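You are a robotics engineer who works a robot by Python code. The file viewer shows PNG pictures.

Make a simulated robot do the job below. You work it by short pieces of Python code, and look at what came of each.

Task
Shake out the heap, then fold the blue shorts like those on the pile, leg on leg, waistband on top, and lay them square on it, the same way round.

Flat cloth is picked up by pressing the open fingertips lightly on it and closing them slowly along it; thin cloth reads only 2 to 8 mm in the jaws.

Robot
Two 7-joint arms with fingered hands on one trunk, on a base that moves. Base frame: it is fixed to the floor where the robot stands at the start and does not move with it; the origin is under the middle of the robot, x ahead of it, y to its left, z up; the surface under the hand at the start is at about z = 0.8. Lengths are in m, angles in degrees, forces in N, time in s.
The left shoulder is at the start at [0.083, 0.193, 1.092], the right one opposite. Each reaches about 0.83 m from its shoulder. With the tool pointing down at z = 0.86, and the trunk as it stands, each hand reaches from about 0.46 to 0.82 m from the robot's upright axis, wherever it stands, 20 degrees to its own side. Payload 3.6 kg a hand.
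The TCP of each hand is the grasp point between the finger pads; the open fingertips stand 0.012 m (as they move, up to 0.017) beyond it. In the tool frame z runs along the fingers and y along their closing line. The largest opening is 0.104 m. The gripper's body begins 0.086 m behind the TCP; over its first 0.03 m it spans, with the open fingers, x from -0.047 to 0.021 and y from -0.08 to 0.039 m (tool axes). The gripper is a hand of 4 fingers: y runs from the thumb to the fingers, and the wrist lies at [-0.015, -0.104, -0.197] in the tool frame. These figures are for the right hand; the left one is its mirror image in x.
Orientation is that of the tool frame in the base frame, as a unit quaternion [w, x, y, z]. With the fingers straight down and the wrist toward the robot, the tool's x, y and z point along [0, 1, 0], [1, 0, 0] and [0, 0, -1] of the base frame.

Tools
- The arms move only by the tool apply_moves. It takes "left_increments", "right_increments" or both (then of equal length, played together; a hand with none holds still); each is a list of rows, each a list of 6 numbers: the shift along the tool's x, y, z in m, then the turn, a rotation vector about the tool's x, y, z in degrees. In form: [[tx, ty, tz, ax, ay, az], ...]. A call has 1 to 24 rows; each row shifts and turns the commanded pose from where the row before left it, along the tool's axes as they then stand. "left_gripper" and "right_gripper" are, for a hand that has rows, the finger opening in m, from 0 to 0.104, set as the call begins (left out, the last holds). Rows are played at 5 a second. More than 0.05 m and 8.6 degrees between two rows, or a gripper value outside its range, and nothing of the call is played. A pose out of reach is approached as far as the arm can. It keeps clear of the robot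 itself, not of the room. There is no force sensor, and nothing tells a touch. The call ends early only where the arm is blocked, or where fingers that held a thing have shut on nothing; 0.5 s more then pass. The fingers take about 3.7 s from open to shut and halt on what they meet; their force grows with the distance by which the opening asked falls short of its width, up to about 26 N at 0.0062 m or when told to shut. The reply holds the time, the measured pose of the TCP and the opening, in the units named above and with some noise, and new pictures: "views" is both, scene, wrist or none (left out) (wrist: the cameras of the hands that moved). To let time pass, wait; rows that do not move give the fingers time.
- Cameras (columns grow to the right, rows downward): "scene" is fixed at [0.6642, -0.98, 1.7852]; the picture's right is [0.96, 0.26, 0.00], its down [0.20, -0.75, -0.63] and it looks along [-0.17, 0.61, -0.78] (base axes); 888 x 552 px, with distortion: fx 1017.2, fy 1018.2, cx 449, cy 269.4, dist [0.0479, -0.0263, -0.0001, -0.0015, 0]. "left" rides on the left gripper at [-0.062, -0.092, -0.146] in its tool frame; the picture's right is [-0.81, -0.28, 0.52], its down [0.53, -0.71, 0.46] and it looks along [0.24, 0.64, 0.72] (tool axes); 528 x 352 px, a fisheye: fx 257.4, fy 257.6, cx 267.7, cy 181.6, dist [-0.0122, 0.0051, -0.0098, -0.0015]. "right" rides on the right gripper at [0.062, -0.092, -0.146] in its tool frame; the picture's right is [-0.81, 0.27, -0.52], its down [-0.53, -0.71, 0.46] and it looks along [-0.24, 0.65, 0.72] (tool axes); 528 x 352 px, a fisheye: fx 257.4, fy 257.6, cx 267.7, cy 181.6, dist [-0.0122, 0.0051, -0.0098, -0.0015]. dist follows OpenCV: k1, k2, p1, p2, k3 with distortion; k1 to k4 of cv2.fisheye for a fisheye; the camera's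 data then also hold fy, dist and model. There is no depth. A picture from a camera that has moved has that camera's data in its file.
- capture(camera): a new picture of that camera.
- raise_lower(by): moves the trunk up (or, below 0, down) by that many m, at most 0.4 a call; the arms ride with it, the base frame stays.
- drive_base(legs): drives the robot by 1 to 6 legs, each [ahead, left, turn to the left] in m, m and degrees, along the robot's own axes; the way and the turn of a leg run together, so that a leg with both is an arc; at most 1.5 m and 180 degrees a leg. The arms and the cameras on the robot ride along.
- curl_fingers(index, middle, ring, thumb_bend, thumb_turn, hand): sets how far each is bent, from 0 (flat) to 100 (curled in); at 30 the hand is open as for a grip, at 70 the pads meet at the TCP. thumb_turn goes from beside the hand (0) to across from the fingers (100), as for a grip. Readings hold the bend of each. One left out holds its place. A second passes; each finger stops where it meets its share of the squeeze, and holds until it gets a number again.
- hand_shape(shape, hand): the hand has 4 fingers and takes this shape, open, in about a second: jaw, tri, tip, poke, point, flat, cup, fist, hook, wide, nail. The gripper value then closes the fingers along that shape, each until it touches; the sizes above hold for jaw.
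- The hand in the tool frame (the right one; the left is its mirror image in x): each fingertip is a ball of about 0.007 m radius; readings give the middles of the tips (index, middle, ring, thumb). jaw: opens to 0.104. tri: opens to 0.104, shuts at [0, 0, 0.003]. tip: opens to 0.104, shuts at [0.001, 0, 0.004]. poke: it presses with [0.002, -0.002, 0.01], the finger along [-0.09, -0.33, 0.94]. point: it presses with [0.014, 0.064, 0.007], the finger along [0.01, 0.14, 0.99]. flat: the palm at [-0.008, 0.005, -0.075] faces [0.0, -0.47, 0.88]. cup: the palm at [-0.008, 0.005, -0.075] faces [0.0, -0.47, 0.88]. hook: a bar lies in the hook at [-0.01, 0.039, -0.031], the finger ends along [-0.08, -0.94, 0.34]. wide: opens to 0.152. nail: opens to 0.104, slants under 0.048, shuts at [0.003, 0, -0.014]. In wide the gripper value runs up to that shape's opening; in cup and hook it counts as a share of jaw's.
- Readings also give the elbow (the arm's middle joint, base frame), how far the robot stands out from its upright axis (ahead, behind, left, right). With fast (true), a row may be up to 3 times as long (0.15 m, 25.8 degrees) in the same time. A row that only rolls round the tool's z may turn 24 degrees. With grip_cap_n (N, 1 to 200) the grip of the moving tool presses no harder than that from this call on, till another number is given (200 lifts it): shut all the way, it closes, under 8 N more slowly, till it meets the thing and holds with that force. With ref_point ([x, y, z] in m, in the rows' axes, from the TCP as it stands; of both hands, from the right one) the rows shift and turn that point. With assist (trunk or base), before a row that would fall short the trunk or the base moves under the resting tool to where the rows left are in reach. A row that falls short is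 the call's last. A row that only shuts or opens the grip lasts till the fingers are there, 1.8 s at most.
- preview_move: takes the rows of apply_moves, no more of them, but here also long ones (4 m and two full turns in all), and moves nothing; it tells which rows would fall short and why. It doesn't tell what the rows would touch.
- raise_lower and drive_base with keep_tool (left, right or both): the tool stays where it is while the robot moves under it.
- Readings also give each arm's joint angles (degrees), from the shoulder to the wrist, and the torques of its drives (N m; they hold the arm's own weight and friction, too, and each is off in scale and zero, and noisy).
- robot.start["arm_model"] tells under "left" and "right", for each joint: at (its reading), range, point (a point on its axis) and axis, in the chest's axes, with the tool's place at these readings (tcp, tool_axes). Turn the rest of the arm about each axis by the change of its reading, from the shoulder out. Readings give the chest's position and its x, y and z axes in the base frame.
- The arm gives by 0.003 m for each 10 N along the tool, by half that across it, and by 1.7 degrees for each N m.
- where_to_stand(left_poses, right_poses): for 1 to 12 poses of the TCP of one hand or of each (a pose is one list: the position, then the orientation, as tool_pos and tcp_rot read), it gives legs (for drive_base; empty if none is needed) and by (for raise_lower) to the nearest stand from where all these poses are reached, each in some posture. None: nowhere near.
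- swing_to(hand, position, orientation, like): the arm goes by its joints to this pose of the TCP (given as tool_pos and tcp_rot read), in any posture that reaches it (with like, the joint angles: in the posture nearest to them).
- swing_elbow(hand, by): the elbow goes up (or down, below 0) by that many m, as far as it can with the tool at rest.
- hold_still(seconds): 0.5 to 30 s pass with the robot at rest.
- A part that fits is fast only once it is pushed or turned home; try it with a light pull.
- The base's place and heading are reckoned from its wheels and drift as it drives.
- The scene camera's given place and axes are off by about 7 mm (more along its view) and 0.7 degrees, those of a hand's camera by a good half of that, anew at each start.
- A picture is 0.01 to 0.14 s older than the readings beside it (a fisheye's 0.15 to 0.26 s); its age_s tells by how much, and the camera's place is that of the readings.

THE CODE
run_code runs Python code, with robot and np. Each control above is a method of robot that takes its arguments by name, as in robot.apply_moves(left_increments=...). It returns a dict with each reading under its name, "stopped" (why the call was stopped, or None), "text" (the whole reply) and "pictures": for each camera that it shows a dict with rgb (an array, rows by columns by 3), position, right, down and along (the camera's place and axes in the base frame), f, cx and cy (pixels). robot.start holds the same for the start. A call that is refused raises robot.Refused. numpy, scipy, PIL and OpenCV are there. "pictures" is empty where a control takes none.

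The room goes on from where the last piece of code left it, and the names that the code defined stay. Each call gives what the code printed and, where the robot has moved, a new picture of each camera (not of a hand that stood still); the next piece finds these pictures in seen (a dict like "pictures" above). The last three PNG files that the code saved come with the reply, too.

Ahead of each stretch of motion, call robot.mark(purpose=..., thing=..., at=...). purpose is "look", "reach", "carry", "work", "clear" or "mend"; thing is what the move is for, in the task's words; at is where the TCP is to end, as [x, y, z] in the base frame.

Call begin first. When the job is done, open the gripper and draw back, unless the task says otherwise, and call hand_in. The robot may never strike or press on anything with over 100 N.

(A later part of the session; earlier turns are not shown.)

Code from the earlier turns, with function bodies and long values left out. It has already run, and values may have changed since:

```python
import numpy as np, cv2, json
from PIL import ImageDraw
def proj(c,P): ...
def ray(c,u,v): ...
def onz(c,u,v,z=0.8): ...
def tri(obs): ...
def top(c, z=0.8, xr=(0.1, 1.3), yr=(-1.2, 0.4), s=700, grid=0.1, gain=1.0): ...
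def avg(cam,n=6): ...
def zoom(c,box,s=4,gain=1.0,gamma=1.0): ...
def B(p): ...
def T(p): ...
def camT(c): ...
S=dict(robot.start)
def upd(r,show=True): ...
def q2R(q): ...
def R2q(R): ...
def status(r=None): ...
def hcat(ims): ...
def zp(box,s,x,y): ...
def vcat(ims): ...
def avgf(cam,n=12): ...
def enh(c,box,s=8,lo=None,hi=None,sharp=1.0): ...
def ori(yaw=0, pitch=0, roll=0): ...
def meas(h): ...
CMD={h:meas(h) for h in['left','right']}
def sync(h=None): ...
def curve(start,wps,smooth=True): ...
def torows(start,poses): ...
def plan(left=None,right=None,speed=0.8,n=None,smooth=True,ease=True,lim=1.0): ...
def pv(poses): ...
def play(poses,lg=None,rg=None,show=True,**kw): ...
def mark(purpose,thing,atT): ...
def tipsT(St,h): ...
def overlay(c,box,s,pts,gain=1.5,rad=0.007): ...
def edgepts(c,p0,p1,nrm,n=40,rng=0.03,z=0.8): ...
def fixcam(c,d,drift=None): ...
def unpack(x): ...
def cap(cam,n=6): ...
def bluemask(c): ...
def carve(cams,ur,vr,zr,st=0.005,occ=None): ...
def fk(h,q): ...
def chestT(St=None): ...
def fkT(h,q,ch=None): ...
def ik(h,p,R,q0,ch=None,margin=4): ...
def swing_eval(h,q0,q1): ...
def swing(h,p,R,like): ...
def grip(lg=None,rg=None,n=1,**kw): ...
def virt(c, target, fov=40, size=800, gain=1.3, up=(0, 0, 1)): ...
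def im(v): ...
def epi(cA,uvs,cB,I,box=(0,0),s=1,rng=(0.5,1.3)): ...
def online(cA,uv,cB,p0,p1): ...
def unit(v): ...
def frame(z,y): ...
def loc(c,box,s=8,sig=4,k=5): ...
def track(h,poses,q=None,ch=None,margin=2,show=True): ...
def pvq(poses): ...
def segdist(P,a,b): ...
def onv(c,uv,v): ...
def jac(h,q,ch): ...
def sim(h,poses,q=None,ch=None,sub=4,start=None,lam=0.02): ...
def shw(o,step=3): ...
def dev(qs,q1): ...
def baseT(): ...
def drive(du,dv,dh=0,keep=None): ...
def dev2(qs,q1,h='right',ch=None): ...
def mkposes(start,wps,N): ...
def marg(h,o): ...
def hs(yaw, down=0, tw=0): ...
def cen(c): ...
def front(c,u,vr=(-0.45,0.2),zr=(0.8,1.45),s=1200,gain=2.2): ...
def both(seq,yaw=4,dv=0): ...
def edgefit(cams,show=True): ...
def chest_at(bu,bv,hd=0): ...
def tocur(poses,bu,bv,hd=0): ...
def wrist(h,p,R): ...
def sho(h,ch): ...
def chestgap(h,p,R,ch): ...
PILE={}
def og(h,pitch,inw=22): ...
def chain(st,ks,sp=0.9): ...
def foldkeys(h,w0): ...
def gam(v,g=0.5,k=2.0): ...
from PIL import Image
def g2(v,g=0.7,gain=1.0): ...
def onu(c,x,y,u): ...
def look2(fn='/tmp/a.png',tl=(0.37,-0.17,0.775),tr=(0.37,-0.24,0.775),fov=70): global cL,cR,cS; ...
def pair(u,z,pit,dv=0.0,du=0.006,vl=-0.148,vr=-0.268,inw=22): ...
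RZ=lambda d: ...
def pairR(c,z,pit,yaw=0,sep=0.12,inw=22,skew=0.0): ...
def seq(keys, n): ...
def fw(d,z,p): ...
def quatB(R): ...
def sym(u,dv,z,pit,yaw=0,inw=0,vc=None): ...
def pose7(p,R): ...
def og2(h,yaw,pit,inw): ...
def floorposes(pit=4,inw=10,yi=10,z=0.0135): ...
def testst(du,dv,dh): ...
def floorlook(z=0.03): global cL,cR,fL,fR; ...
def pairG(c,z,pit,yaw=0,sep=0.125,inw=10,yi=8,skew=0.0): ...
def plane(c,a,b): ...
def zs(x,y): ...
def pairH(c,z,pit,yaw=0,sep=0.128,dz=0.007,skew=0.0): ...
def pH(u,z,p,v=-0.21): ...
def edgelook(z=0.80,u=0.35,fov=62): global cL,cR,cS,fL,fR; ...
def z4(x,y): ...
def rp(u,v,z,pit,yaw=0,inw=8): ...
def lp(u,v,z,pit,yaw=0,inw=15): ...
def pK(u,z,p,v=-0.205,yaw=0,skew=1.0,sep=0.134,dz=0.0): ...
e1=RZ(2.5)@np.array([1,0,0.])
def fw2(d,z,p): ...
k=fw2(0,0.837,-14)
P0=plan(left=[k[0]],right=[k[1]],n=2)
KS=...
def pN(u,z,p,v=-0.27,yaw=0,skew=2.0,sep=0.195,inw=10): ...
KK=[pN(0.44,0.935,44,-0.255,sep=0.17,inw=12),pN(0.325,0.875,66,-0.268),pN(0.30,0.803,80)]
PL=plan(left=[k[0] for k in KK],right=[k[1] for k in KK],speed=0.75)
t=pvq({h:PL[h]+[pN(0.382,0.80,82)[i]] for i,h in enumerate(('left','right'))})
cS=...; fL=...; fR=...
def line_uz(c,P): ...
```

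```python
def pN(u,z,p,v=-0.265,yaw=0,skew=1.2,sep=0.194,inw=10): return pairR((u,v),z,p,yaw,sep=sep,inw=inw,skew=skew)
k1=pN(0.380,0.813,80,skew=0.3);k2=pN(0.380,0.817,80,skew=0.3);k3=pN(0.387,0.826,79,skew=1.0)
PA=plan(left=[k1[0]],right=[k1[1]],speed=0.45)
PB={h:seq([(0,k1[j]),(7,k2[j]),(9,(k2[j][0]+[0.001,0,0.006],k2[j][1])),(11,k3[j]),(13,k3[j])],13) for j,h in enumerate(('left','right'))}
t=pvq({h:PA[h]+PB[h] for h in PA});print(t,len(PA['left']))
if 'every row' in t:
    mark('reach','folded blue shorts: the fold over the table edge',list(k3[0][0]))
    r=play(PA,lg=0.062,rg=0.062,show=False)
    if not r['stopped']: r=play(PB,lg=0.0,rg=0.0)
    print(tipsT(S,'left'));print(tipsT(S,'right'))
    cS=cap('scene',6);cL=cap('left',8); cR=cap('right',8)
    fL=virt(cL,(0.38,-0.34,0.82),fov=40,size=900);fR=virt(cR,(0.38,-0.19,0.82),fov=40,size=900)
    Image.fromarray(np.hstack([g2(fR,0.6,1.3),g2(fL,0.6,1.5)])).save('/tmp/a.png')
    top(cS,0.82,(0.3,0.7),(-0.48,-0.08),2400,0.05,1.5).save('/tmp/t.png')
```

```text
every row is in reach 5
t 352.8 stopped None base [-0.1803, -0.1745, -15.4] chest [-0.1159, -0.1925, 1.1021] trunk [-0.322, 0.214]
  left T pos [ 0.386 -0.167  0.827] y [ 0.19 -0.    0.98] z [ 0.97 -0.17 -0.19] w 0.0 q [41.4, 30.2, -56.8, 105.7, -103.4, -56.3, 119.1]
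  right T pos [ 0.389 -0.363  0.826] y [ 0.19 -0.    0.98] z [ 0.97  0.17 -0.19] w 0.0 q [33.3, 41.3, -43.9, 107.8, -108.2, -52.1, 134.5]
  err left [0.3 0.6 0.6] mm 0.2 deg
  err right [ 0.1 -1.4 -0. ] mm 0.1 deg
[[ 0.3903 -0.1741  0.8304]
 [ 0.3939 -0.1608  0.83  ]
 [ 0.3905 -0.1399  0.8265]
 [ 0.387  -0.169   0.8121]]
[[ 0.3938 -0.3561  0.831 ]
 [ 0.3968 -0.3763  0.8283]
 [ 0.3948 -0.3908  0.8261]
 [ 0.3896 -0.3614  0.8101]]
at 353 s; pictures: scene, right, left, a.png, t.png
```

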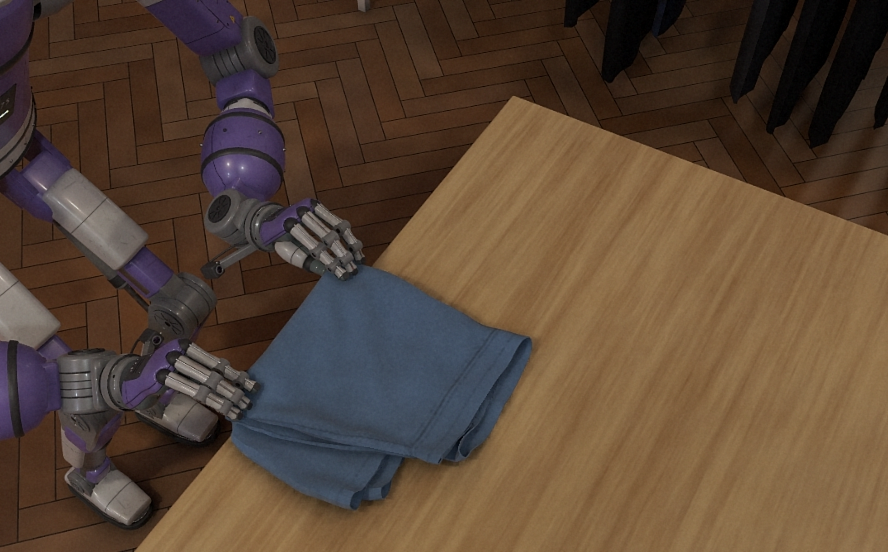

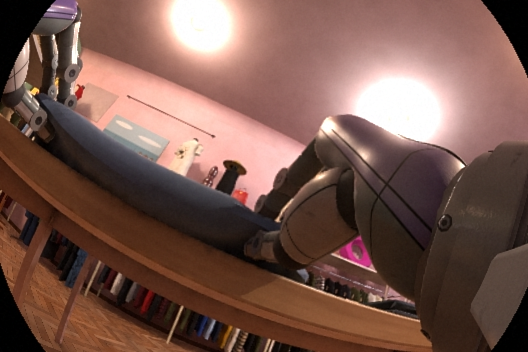

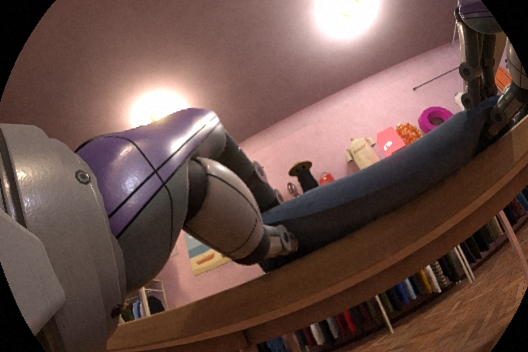

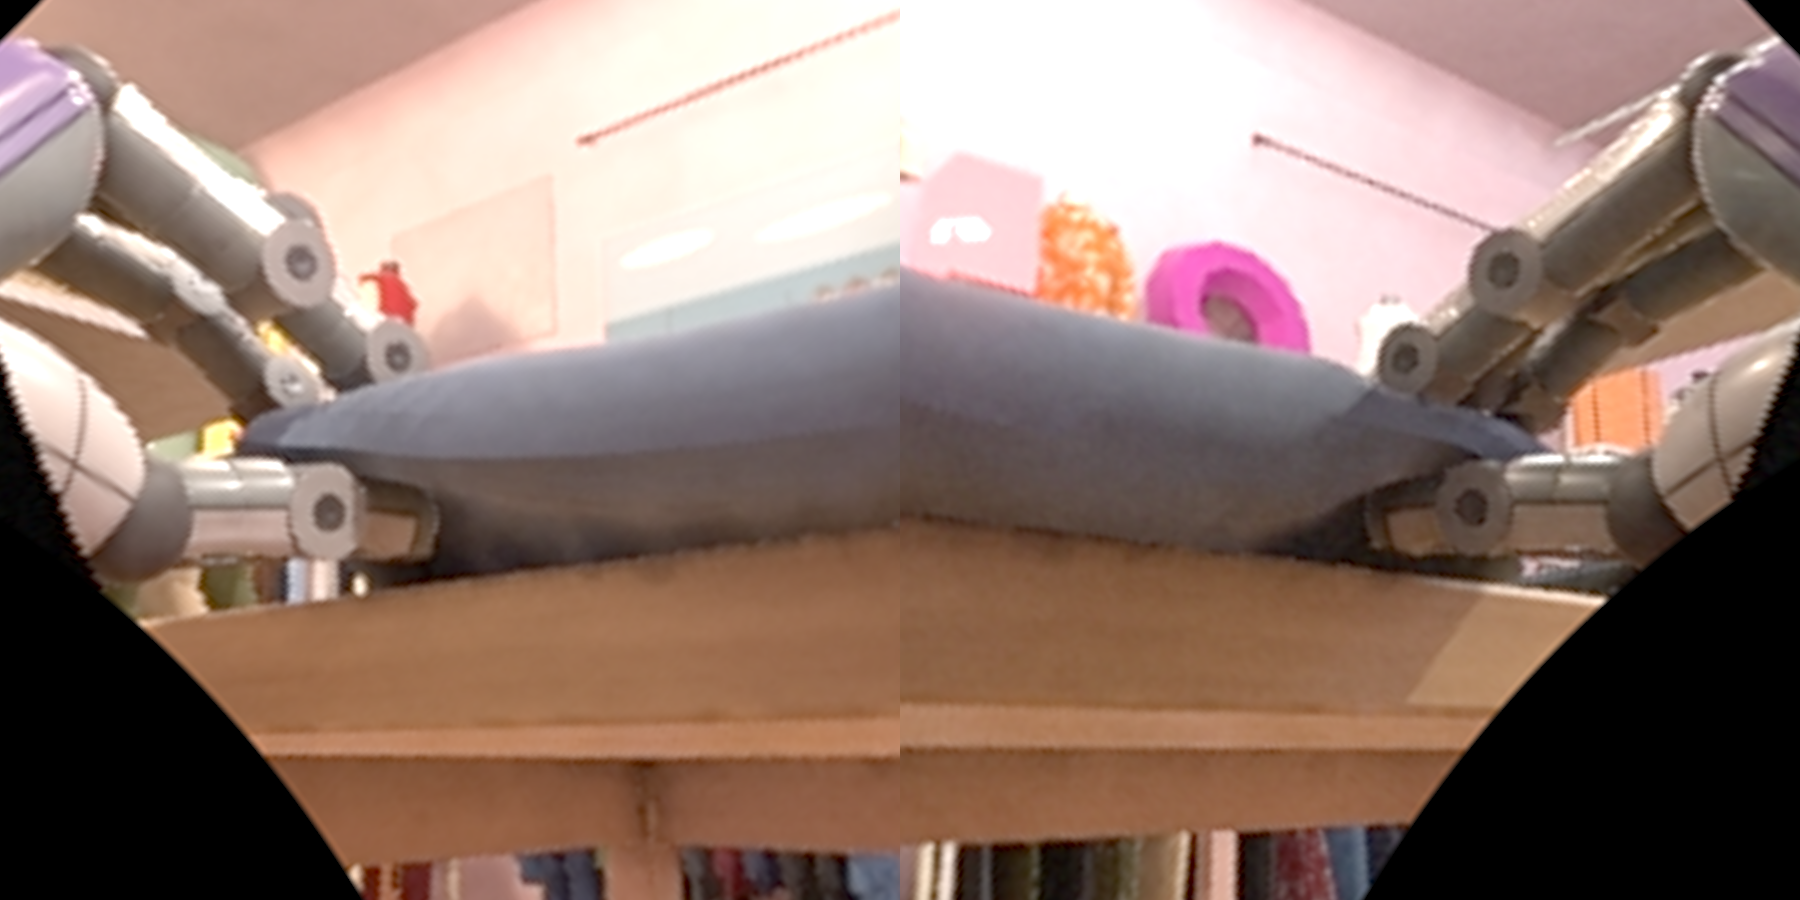

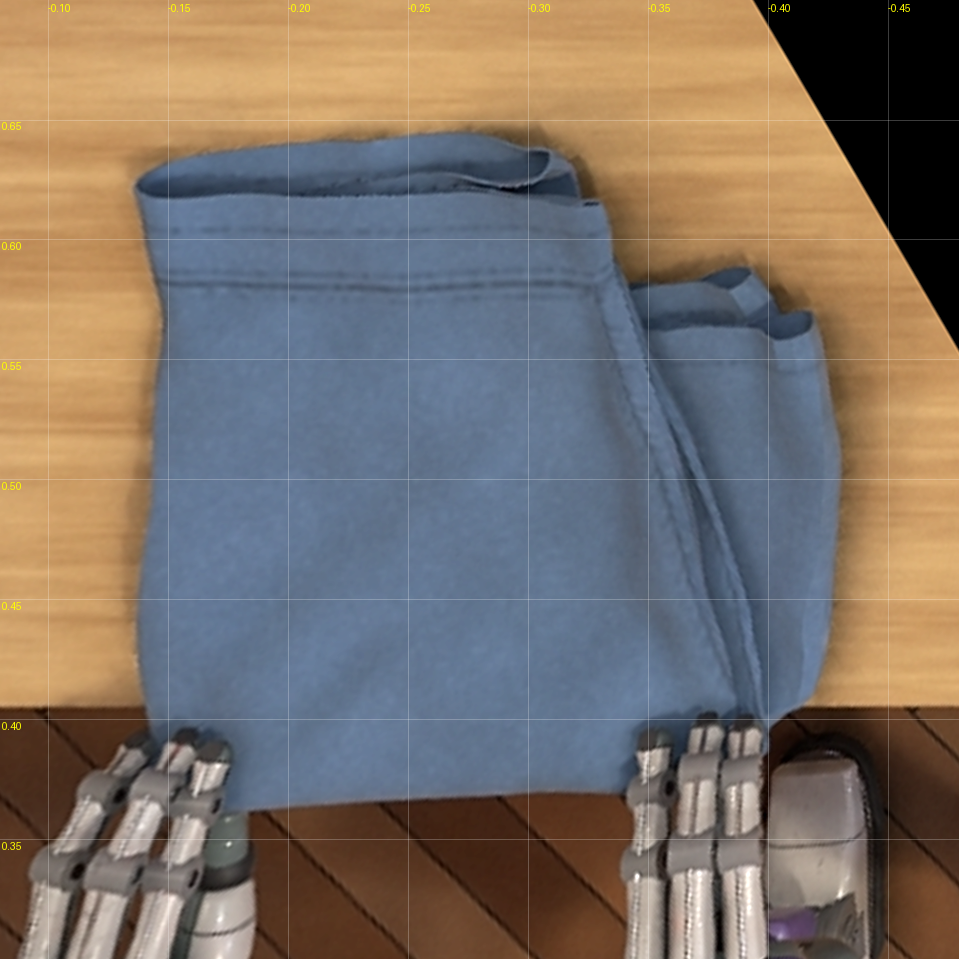

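```python
KK=[pN(0.402,0.885,68,skew=1.0),pN(0.465,0.985,50,skew=1.0),pN(0.54,1.075,42,skew=1.0),pN(0.595,1.14,42,skew=1.0)]
PL=plan(left=[k[0] for k in KK],right=[k[1] for k in KK],speed=0.6)
t=pvq(PL);print(t,len(PL['left']))
for h in PL:
    o=sim(h,PL[h],lam=0.01,sub=3);print('  ',h,marg(h,o),max(x[1] for x in o),o[-1][0].round())
if 'every row' in t:
    mark('carry','folded blue shorts',list(KK[-1][0][0]))
    play(PL)
    cS=cap('scene',6);cS=cap('scene',2);cL=cap('left',6); cR=cap('right',6)
    zoom(cS,(300,100,640,500),3,2.0).save('/tmp/z.png')
```

```text
every row is in reach 14
   left (np.float64(14.0), 4) 0.0053870644568764095 [104.  15. -36.  92.  14. -72.  41.]
   right (np.float64(11.0), 4) 0.008901114478237498 [108.  34. -43.  94.  29. -62.  44.]
t 356.1 stopped None base [-0.1803, -0.1745, -15.4] chest [-0.1157, -0.1925, 1.1026] trunk [-0.322, 0.214]
  left T pos [ 0.594 -0.168  1.141] y [0.75 0.   0.67] z [ 0.66 -0.18 -0.73] w 0.0 q [103.9, 14.8, -35.6, 91.8, 13.9, -71.9, 40.4]
  right T pos [ 0.597 -0.363  1.14 ] y [ 0.74 -0.    0.67] z [ 0.66  0.17 -0.73] w 0.0 q [107.2, 34.1, -42.3, 93.9, 29.3, -62.2, 43.3]
  err left [0.6 0.4 0.9] mm 0.3 deg
  err right [ 0.7 -1.  -0.2] mm 0.2 deg
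at 358 s; pictures: scene, right, left, z.png
```

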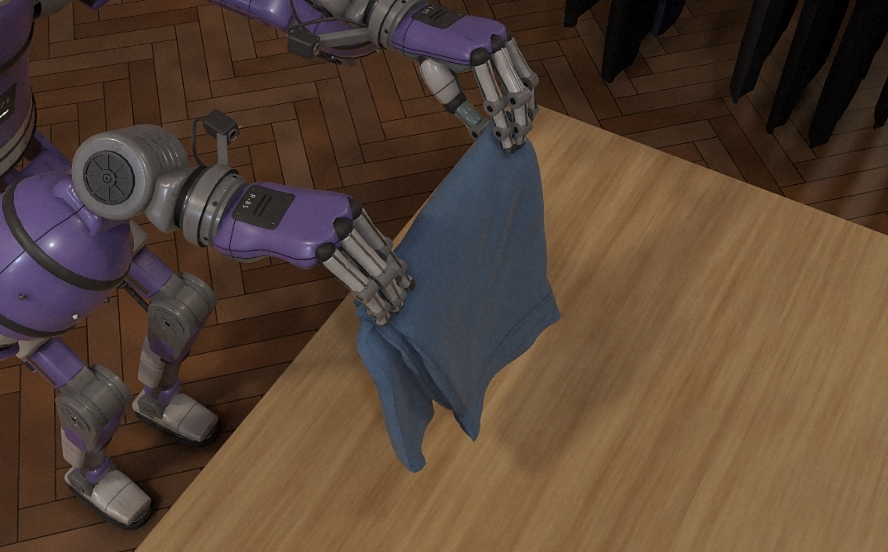

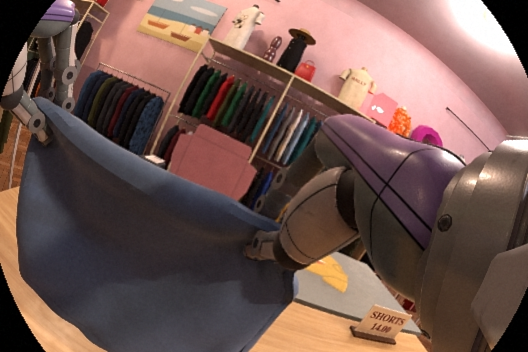

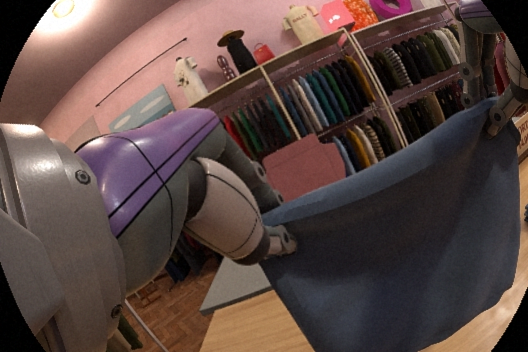

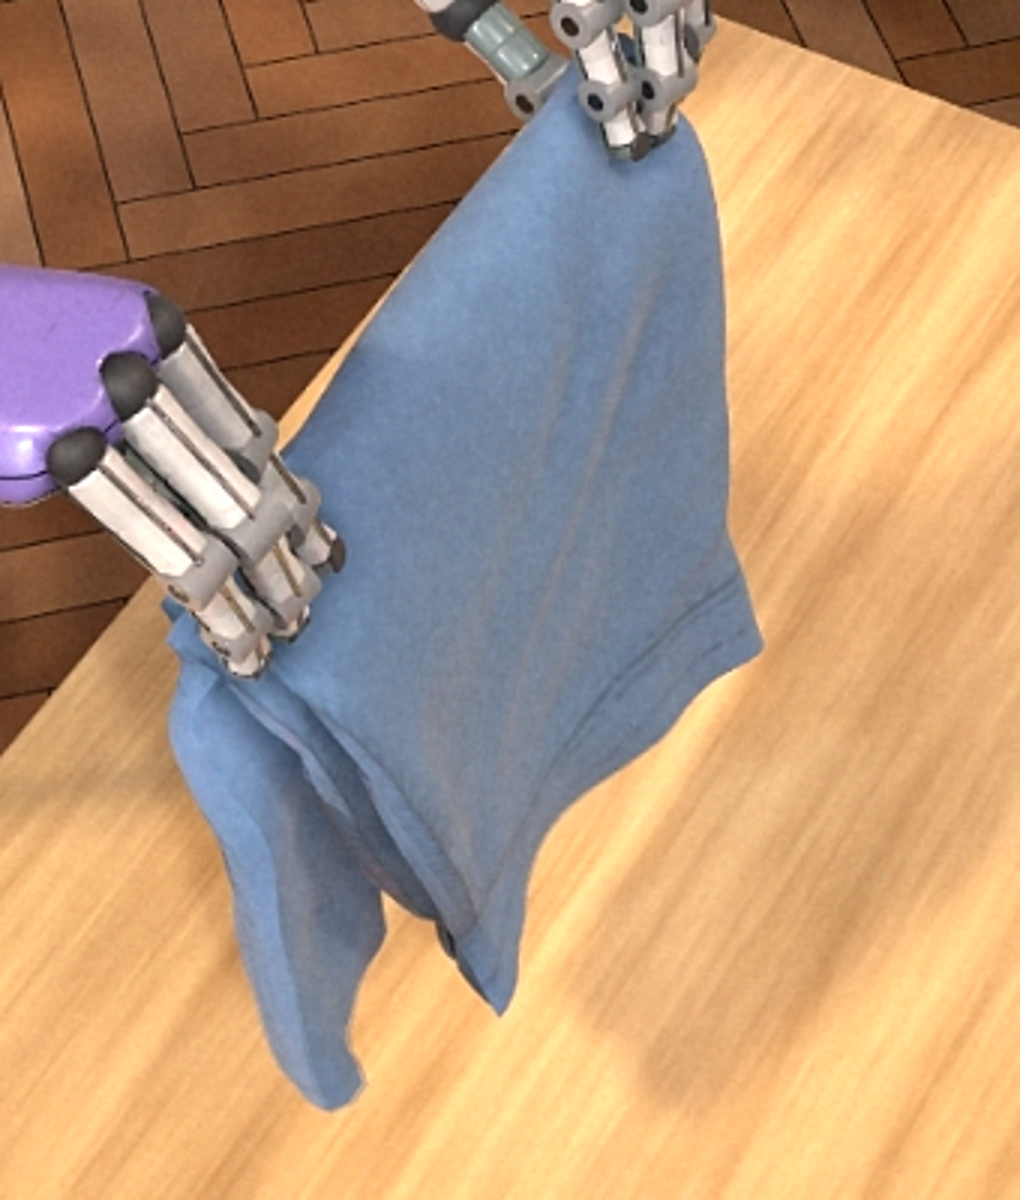

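```python
for nm,xy,zs_ in(('waist left',(560,318),(0.90,0.915,0.93)),('waist mid',(487,385),(0.90,0.915,0.93)),('waist right',(476,440),(0.90,0.915,0.93)),('hem outer',(414,472),(0.95,0.965,0.98)),('hem in',(434,412),(0.95,0.965))):
    print(nm,[onz(cS,*xy,z).round(3).tolist() for z in zs_])
print(baseT())
def pP(u,z,p,v=-0.746,yaw=-1): return pN(u,z,p,v,yaw,skew=1.0)
for bu in (-0.02,0.0,0.02):
    KK=[pP(0.75,1.13,45),pP(0.745,1.08,45),pP(0.71,1.04,44),pP(0.665,1.0,44),pP(0.61,0.955,46),pP(0.565,0.905,51),pP(0.536,0.868,56),pP(0.48,0.872,58),pP(0.46,0.93,48),pP(0.50,1.0,28)]
    P2={h:chain(CMD[h],tocur([k[i] for k in KK],bu,-0.746,0),0.95) for i,h in enumerate(('left','right'))}
    print(bu,len(P2['left']),pvq(P2)[:300])
    for h in P2:
        o=sim(h,P2[h],lam=0.01,sub=3);print('  ',h,marg(h,o),min(x[0][3] for x in o).round(),max(x[0][3] for x in o).round(),round(max(x[1] for x in o),1))
```

```text
waist left [[0.663, -0.15, 0.9], [0.667, -0.161, 0.915], [0.671, -0.171, 0.93]]
waist mid [[0.637, -0.265, 0.9], [0.641, -0.273, 0.915], [0.645, -0.282, 0.93]]
waist right [[0.658, -0.326, 0.9], [0.663, -0.334, 0.915], [0.667, -0.341, 0.93]]
hem outer [[0.64, -0.409, 0.95], [0.645, -0.415, 0.965], [0.649, -0.422, 0.98]]
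hem in [[0.623, -0.346, 0.95], [0.628, -0.353, 0.965]]
(array([-0.1282, -0.2157]), np.float64(-0.20000000000000107))
-0.02 20 left hand would fall short: row 17, 18, 19, 20 (row 17: joint 4 at its end (1 is at the shoulder); short by 0.023 m and 4.0 degrees; another posture of the arm reaches the last pose; with assist the robot looks for a place from which the rows are in reach) | right hand would fall short: row 17, 18, 
   left (np.float64(2.0), 4) 82.0 142.0 32.8
   right (np.float64(2.0), 4) 83.0 142.0 33.2
0.0 20 left hand would fall short: row 16, 17, 18, 19, 20 (row 16: joint 4 at its end (1 is at the shoulder); short by 0.005 m and 1.0 degrees; another posture of the arm reaches the last pose; with assist the robot looks for a place from which the rows are in reach) | right hand would fall short: row 16, 
   left (np.float64(2.0), 4) 88.0 142.0 49.3
   right (np.float64(2.0), 4) 89.0 142.0 49.7
0.02 20 left hand would fall short: row 16, 17, 18, 19, 20 (row 16: joint 4 at its end (1 is at the shoulder); short by 0.016 m and 3.0 degrees; the last pose is in reach with the trunk moved by 0.1 m; with assist the robot looks for a place from which the rows are in reach) | right hand would fall short: r
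   left (np.float64(2.0), 4) 93.0 142.0 67.9
   right (np.float64(2.0), 4) 95.0 142.0 68.2
at 360 s; pictures: scene
```

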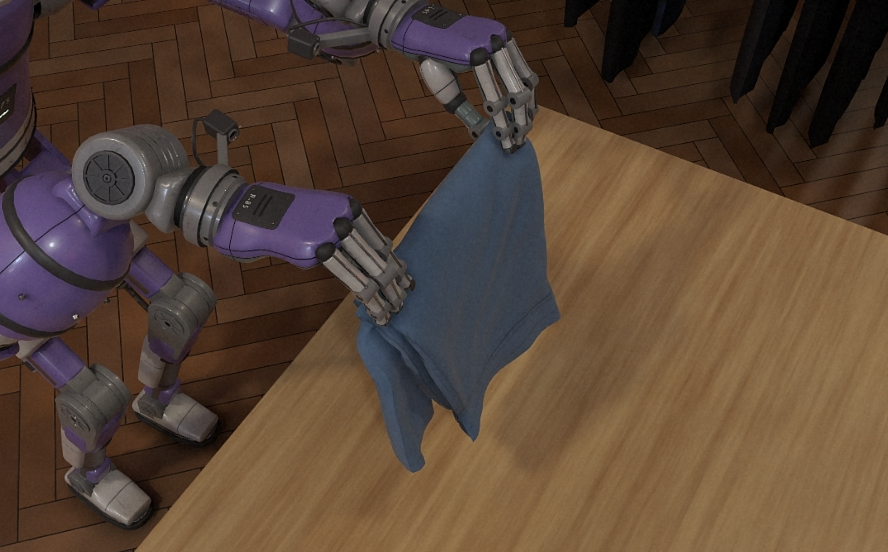

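```python
signA=cap('right',6)
KKP=[pP(0.735,1.125,45),pP(0.73,1.085,45),pP(0.70,1.05,44),pP(0.668,1.018,44),pP(0.625,0.975,46),pP(0.585,0.93,49),pP(0.553,0.89,53),pP(0.536,0.868,55),pP(0.48,0.875,57),pP(0.46,0.93,48),pP(0.50,1.0,28)]
ok=None
for bu in (-0.085,):
    P2={h:chain(CMD[h],tocur([k[i] for k in KKP],bu,-0.746,0),0.95) for i,h in enumerate(('left','right'))}
    t=pvq(P2);print(bu,len(P2['left']),t[:300])
    for h in P2:
        o=sim(h,P2[h],lam=0.01,sub=3);print('  ',h,marg(h,o),min(x[0][3] for x in o).round(),max(x[0][3] for x in o).round(),round(max(x[1] for x in o),1))
if 'every row' in t:
    b,h=baseT()
    mark('carry','folded blue shorts to the pile',[0.638,-0.65,1.14])
    drive(-0.085-b[0],-0.746-b[1],0)
    cS=cap('scene',3);cL=cap('left',6); cR=cap('right',6)
    hcat([top(c,0.80,(0.85,1.15),(-1.1,-0.7),2000,0.05,1.0) for c in (signA,cR,cL)]).save('/tmp/t.png')
```

```text
-0.085 20 every row is in reach
   left (np.float64(7.0), 4) 65.0 137.0 0.0
   right (np.float64(7.0), 4) 65.0 137.0 0.0
t 364.9 stopped None base [-0.2742, -0.7014, -14.8] chest [-0.209, -0.7154, 1.1026] trunk [-0.323, 0.214]
  left T pos [ 0.64  -0.692  1.14 ] y [0.75 0.01 0.67] z [ 0.66 -0.17 -0.73] w 0.0 q [103.8, 14.9, -35.7, 92.0, 13.7, -71.8, 40.4]
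  right T pos [ 0.645 -0.888  1.14 ] y [0.74 0.   0.67] z [ 0.66  0.18 -0.73] w 0.0 q [107.1, 34.1, -42.3, 94.0, 29.2, -62.2, 43.4]
base T (array([-0.0807, -0.7488]), np.float64(0.3999999999999986))
at 366 s; pictures: scene, right, left
```

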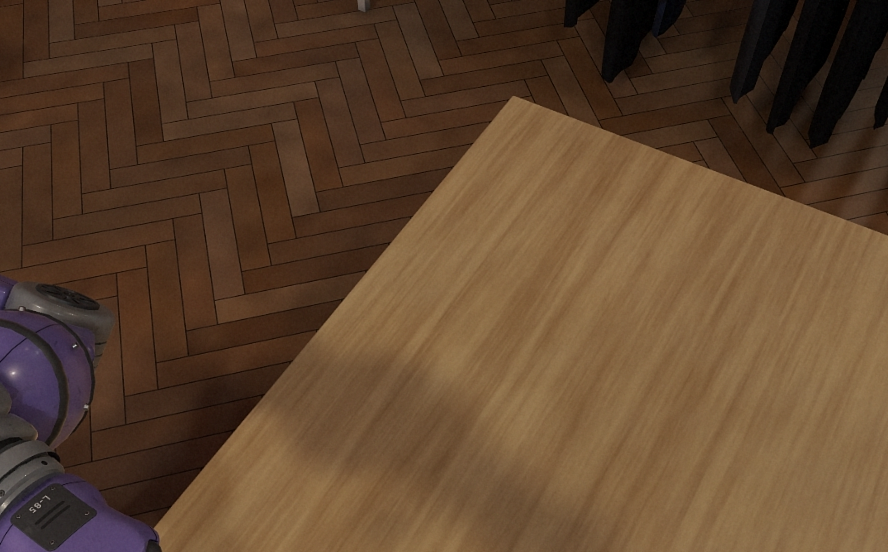

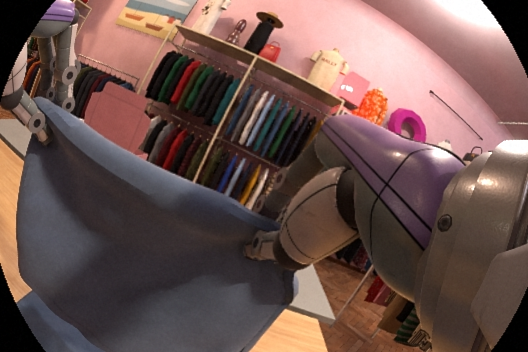

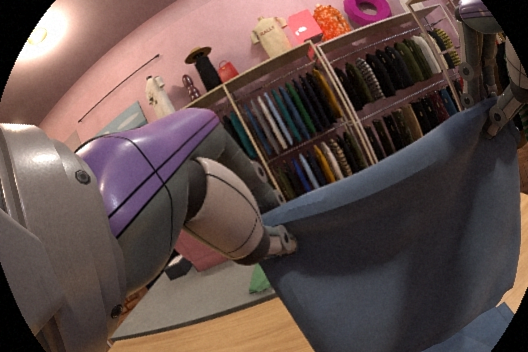

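```python
cL=cap('left',8); cR=cap('right',8)
out=[]
for c in (cR,cL):
    I=top(c,0.845,(0.58,0.92),(-0.98,-0.52),2000,0.05,1.8);D=ImageDraw.Draw(I)
    pts=[PILE[k] for k in('NL','FL','FR')]+[np.array([0.706,-0.825,0]),np.array([0.706,-0.89,0]),PILE['NR']]
    D.line([((-0.52-p[1])*2000,(0.92-p[0])*2000) for p in pts],fill=(255,0,0),width=1);out.append(I)
hcat(out).save('/tmp/t2.png')
```

```text
at 366 s; pictures: t2.png
```

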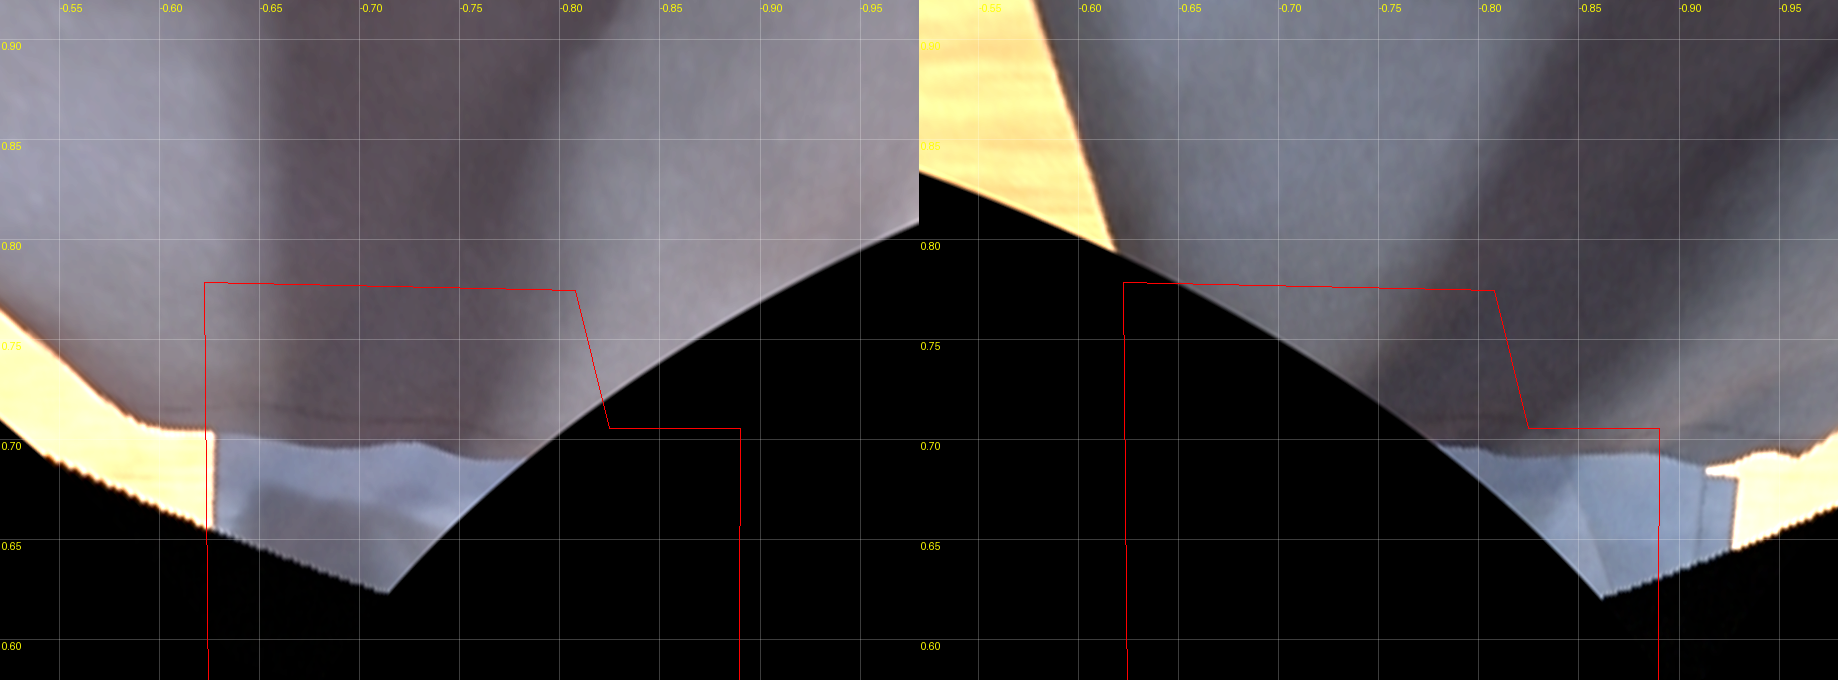

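```python
def pP(u,z,p,v=-0.756,yaw=-0.7): return pN(u,z,p,v,yaw,skew=1.0)
KK=[pP(0.715,1.135,45),pP(0.732,1.105,45),pP(0.722,1.075,45),pP(0.698,1.048,44),pP(0.668,1.018,44),pP(0.625,0.975,46),pP(0.585,0.93,49)]
PL=plan(left=[k[0] for k in KK],right=[k[1] for k in KK],speed=0.4)
t=pvq(PL);print(t,len(PL['left']))
def pilelook(z=0.845,ur=(0.42,0.85),fn='/tmp/t.png',gain=1.8):
    global cL,cR
    cL=cap('left',8); cR=cap('right',8);out=[]
    for c in (cL,cR):
        I=top(c,z,ur,(-0.98,-0.55),2000,0.05,gain);D=ImageDraw.Draw(I)
        pts=[PILE[k] for k in('NL','FL','FR')]+[np.array([0.706,-0.825,0]),np.array([0.706,-0.91,0]),PILE['NR'],PILE['NL']]
        D.line([((-0.55-p[1])*2000,(ur[1]-p[0])*2000) for p in pts],fill=(255,0,0),width=1);out.append(I)
    hcat(out).save(fn)
if 'every row' in t:
    mark('carry','folded blue shorts onto the pile',list(KK[-1][0][0]))
    play(PL)
    pilelook()
    fL=virt(cL,(0.58,-0.78,0.87),fov=75,size=900);fR=virt(cR,(0.58,-0.73,0.87),fov=75,size=900)
    Image.fromarray(np.hstack([g2(fL,0.6,1.6),g2(fR,0.6,1.4)])).save('/tmp/a.png')
```

```text
every row is in reach 19
t 370.3 stopped None base [-0.2743, -0.7016, -14.8] chest [-0.2094, -0.7159, 1.1024] trunk [-0.323, 0.214]
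  left T pos [ 0.583 -0.66   0.93 ] y [ 0.66 -0.01  0.75] z [ 0.74 -0.18 -0.65] w 0.0 q [63.7, 23.8, -32.8, 110.4, -10.4, -47.4, 49.2]
  right T pos [ 0.585 -0.854  0.93 ] y [ 0.66 -0.01  0.75] z [ 0.74  0.16 -0.65] w 0.0 q [69.5, 34.4, -41.9, 111.4, -12.5, -49.9, 64.0]
  err left [-1.  -1.   0.3] mm 0.1 deg
  err right [-0.4 -0.7  0.5] mm 0.3 deg
at 371 s; pictures: scene, right, left, t.png, a.png
```

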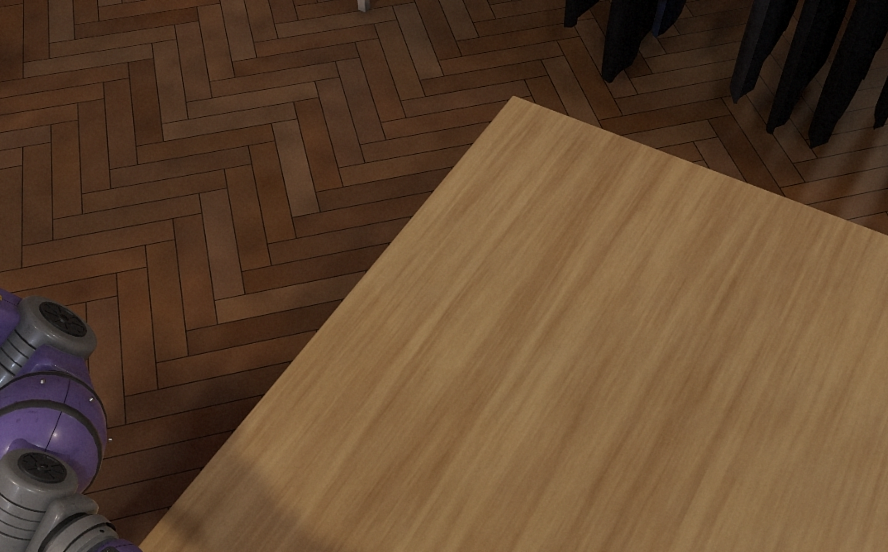

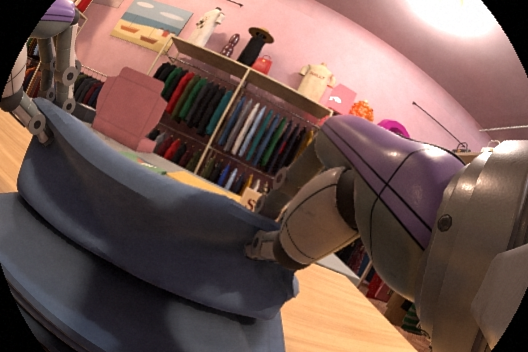

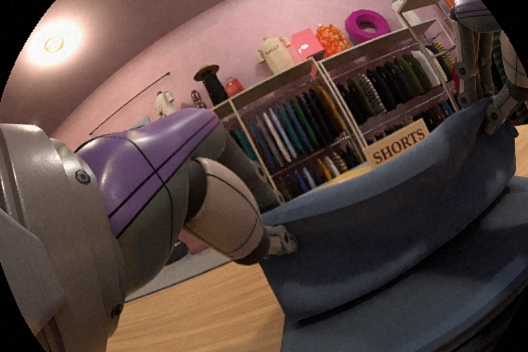

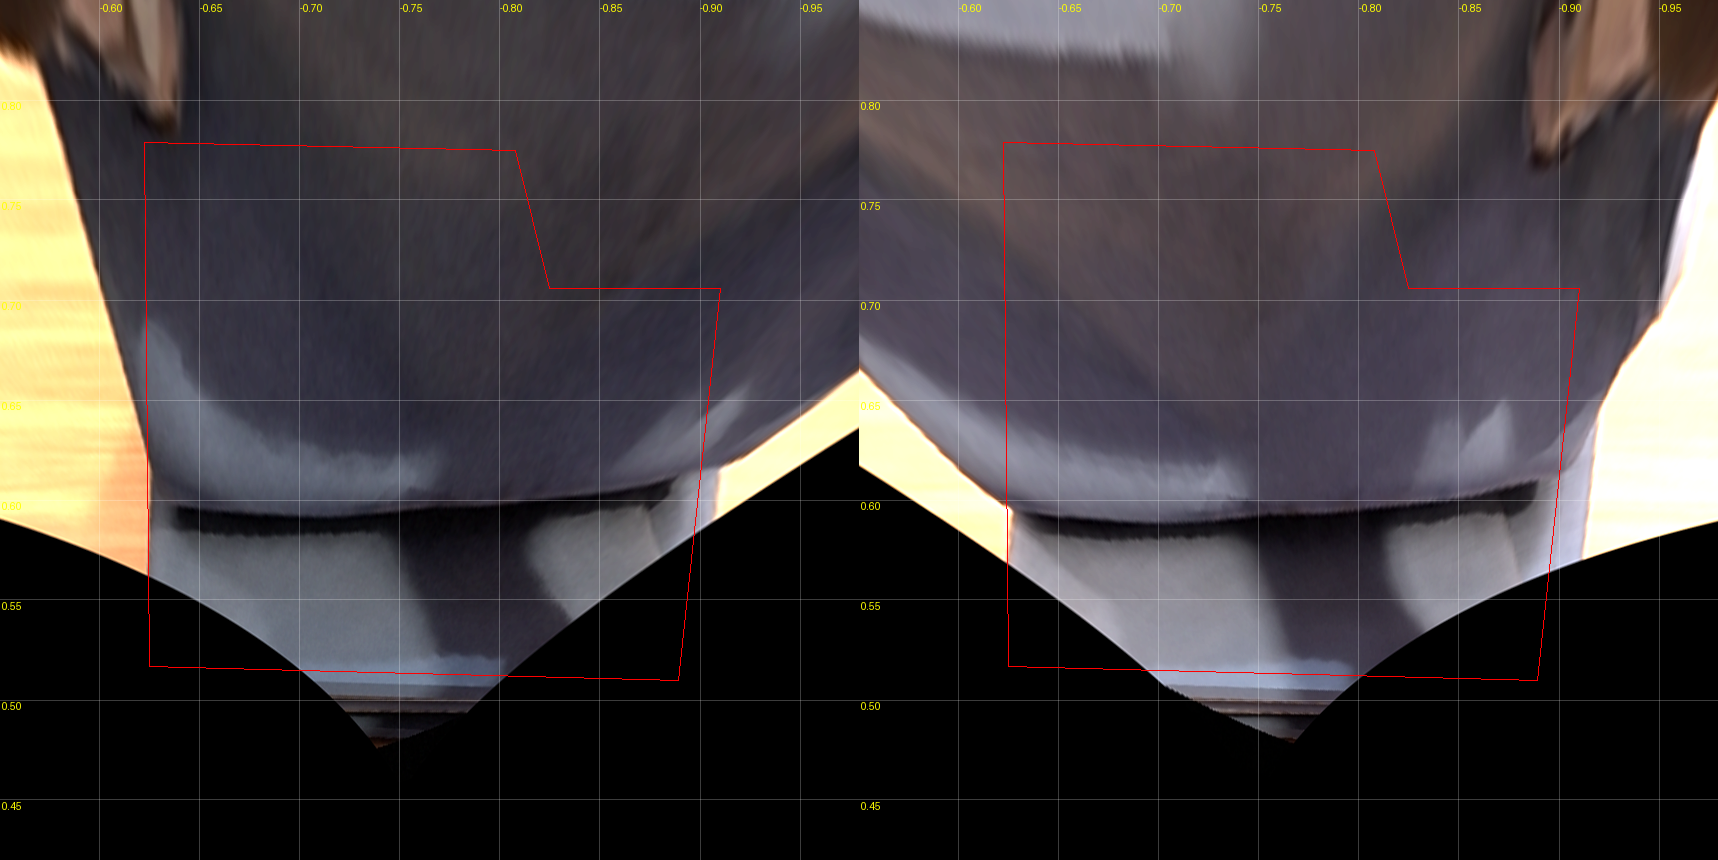

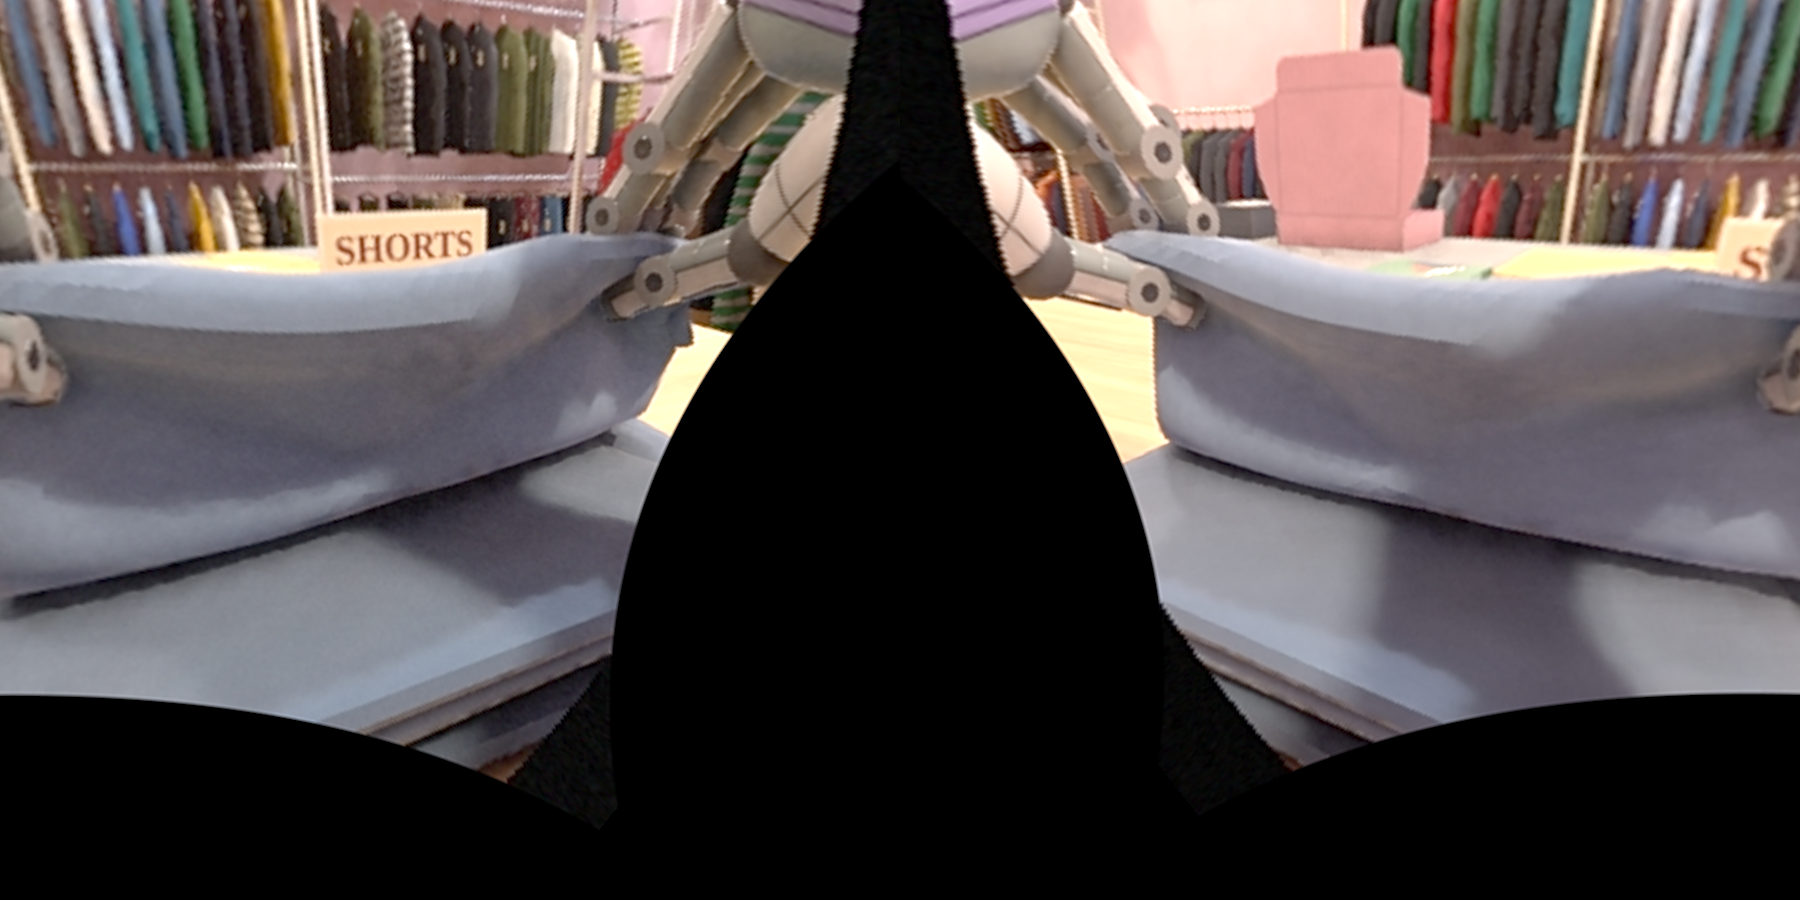

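```python
status()
print(PILE)
```

```text
t 370.3 stopped None base [-0.2743, -0.7016, -14.8] chest [-0.2094, -0.7159, 1.1024] trunk [-0.323, 0.214]
  left T pos [ 0.583 -0.66   0.93 ] y [ 0.66 -0.01  0.75] z [ 0.74 -0.18 -0.65] w 0.0 q [63.7, 23.8, -32.8, 110.4, -10.4, -47.4, 49.2]
  right T pos [ 0.585 -0.854  0.93 ] y [ 0.66 -0.01  0.75] z [ 0.74  0.16 -0.65] w 0.0 q [69.5, 34.4, -41.9, 111.4, -12.5, -49.9, 64.0]
{'FL': array([ 0.7788, -0.6224,  0.8455]), 'NL': array([ 0.517 , -0.6246,  0.8471]), 'FR': array([ 0.7747, -0.8077,  0.8437]), 'NR': array([ 0.5098, -0.8892,  0.843 ]), 'hem': array([ 0.7029, -0.8751,  0.8481]), 'NLb': array([ 0.5229, -0.6156,  0.8088])}
at 371 s; pictures: none, as the robot has not moved
```

```python
cL=cap('left',8); cR=cap('right',8)
def up(c,s=2,g=1.6):
    return Image.fromarray(np.clip(c['rgb'].astype(float)*g,0,255).astype(np.uint8)).resize((528*s,352*s),Image.LANCZOS)
hcat([up(cL),up(cR)]).save('/tmp/a.png')
pilelook()
```

```text
at 371 s; pictures: t.png
```

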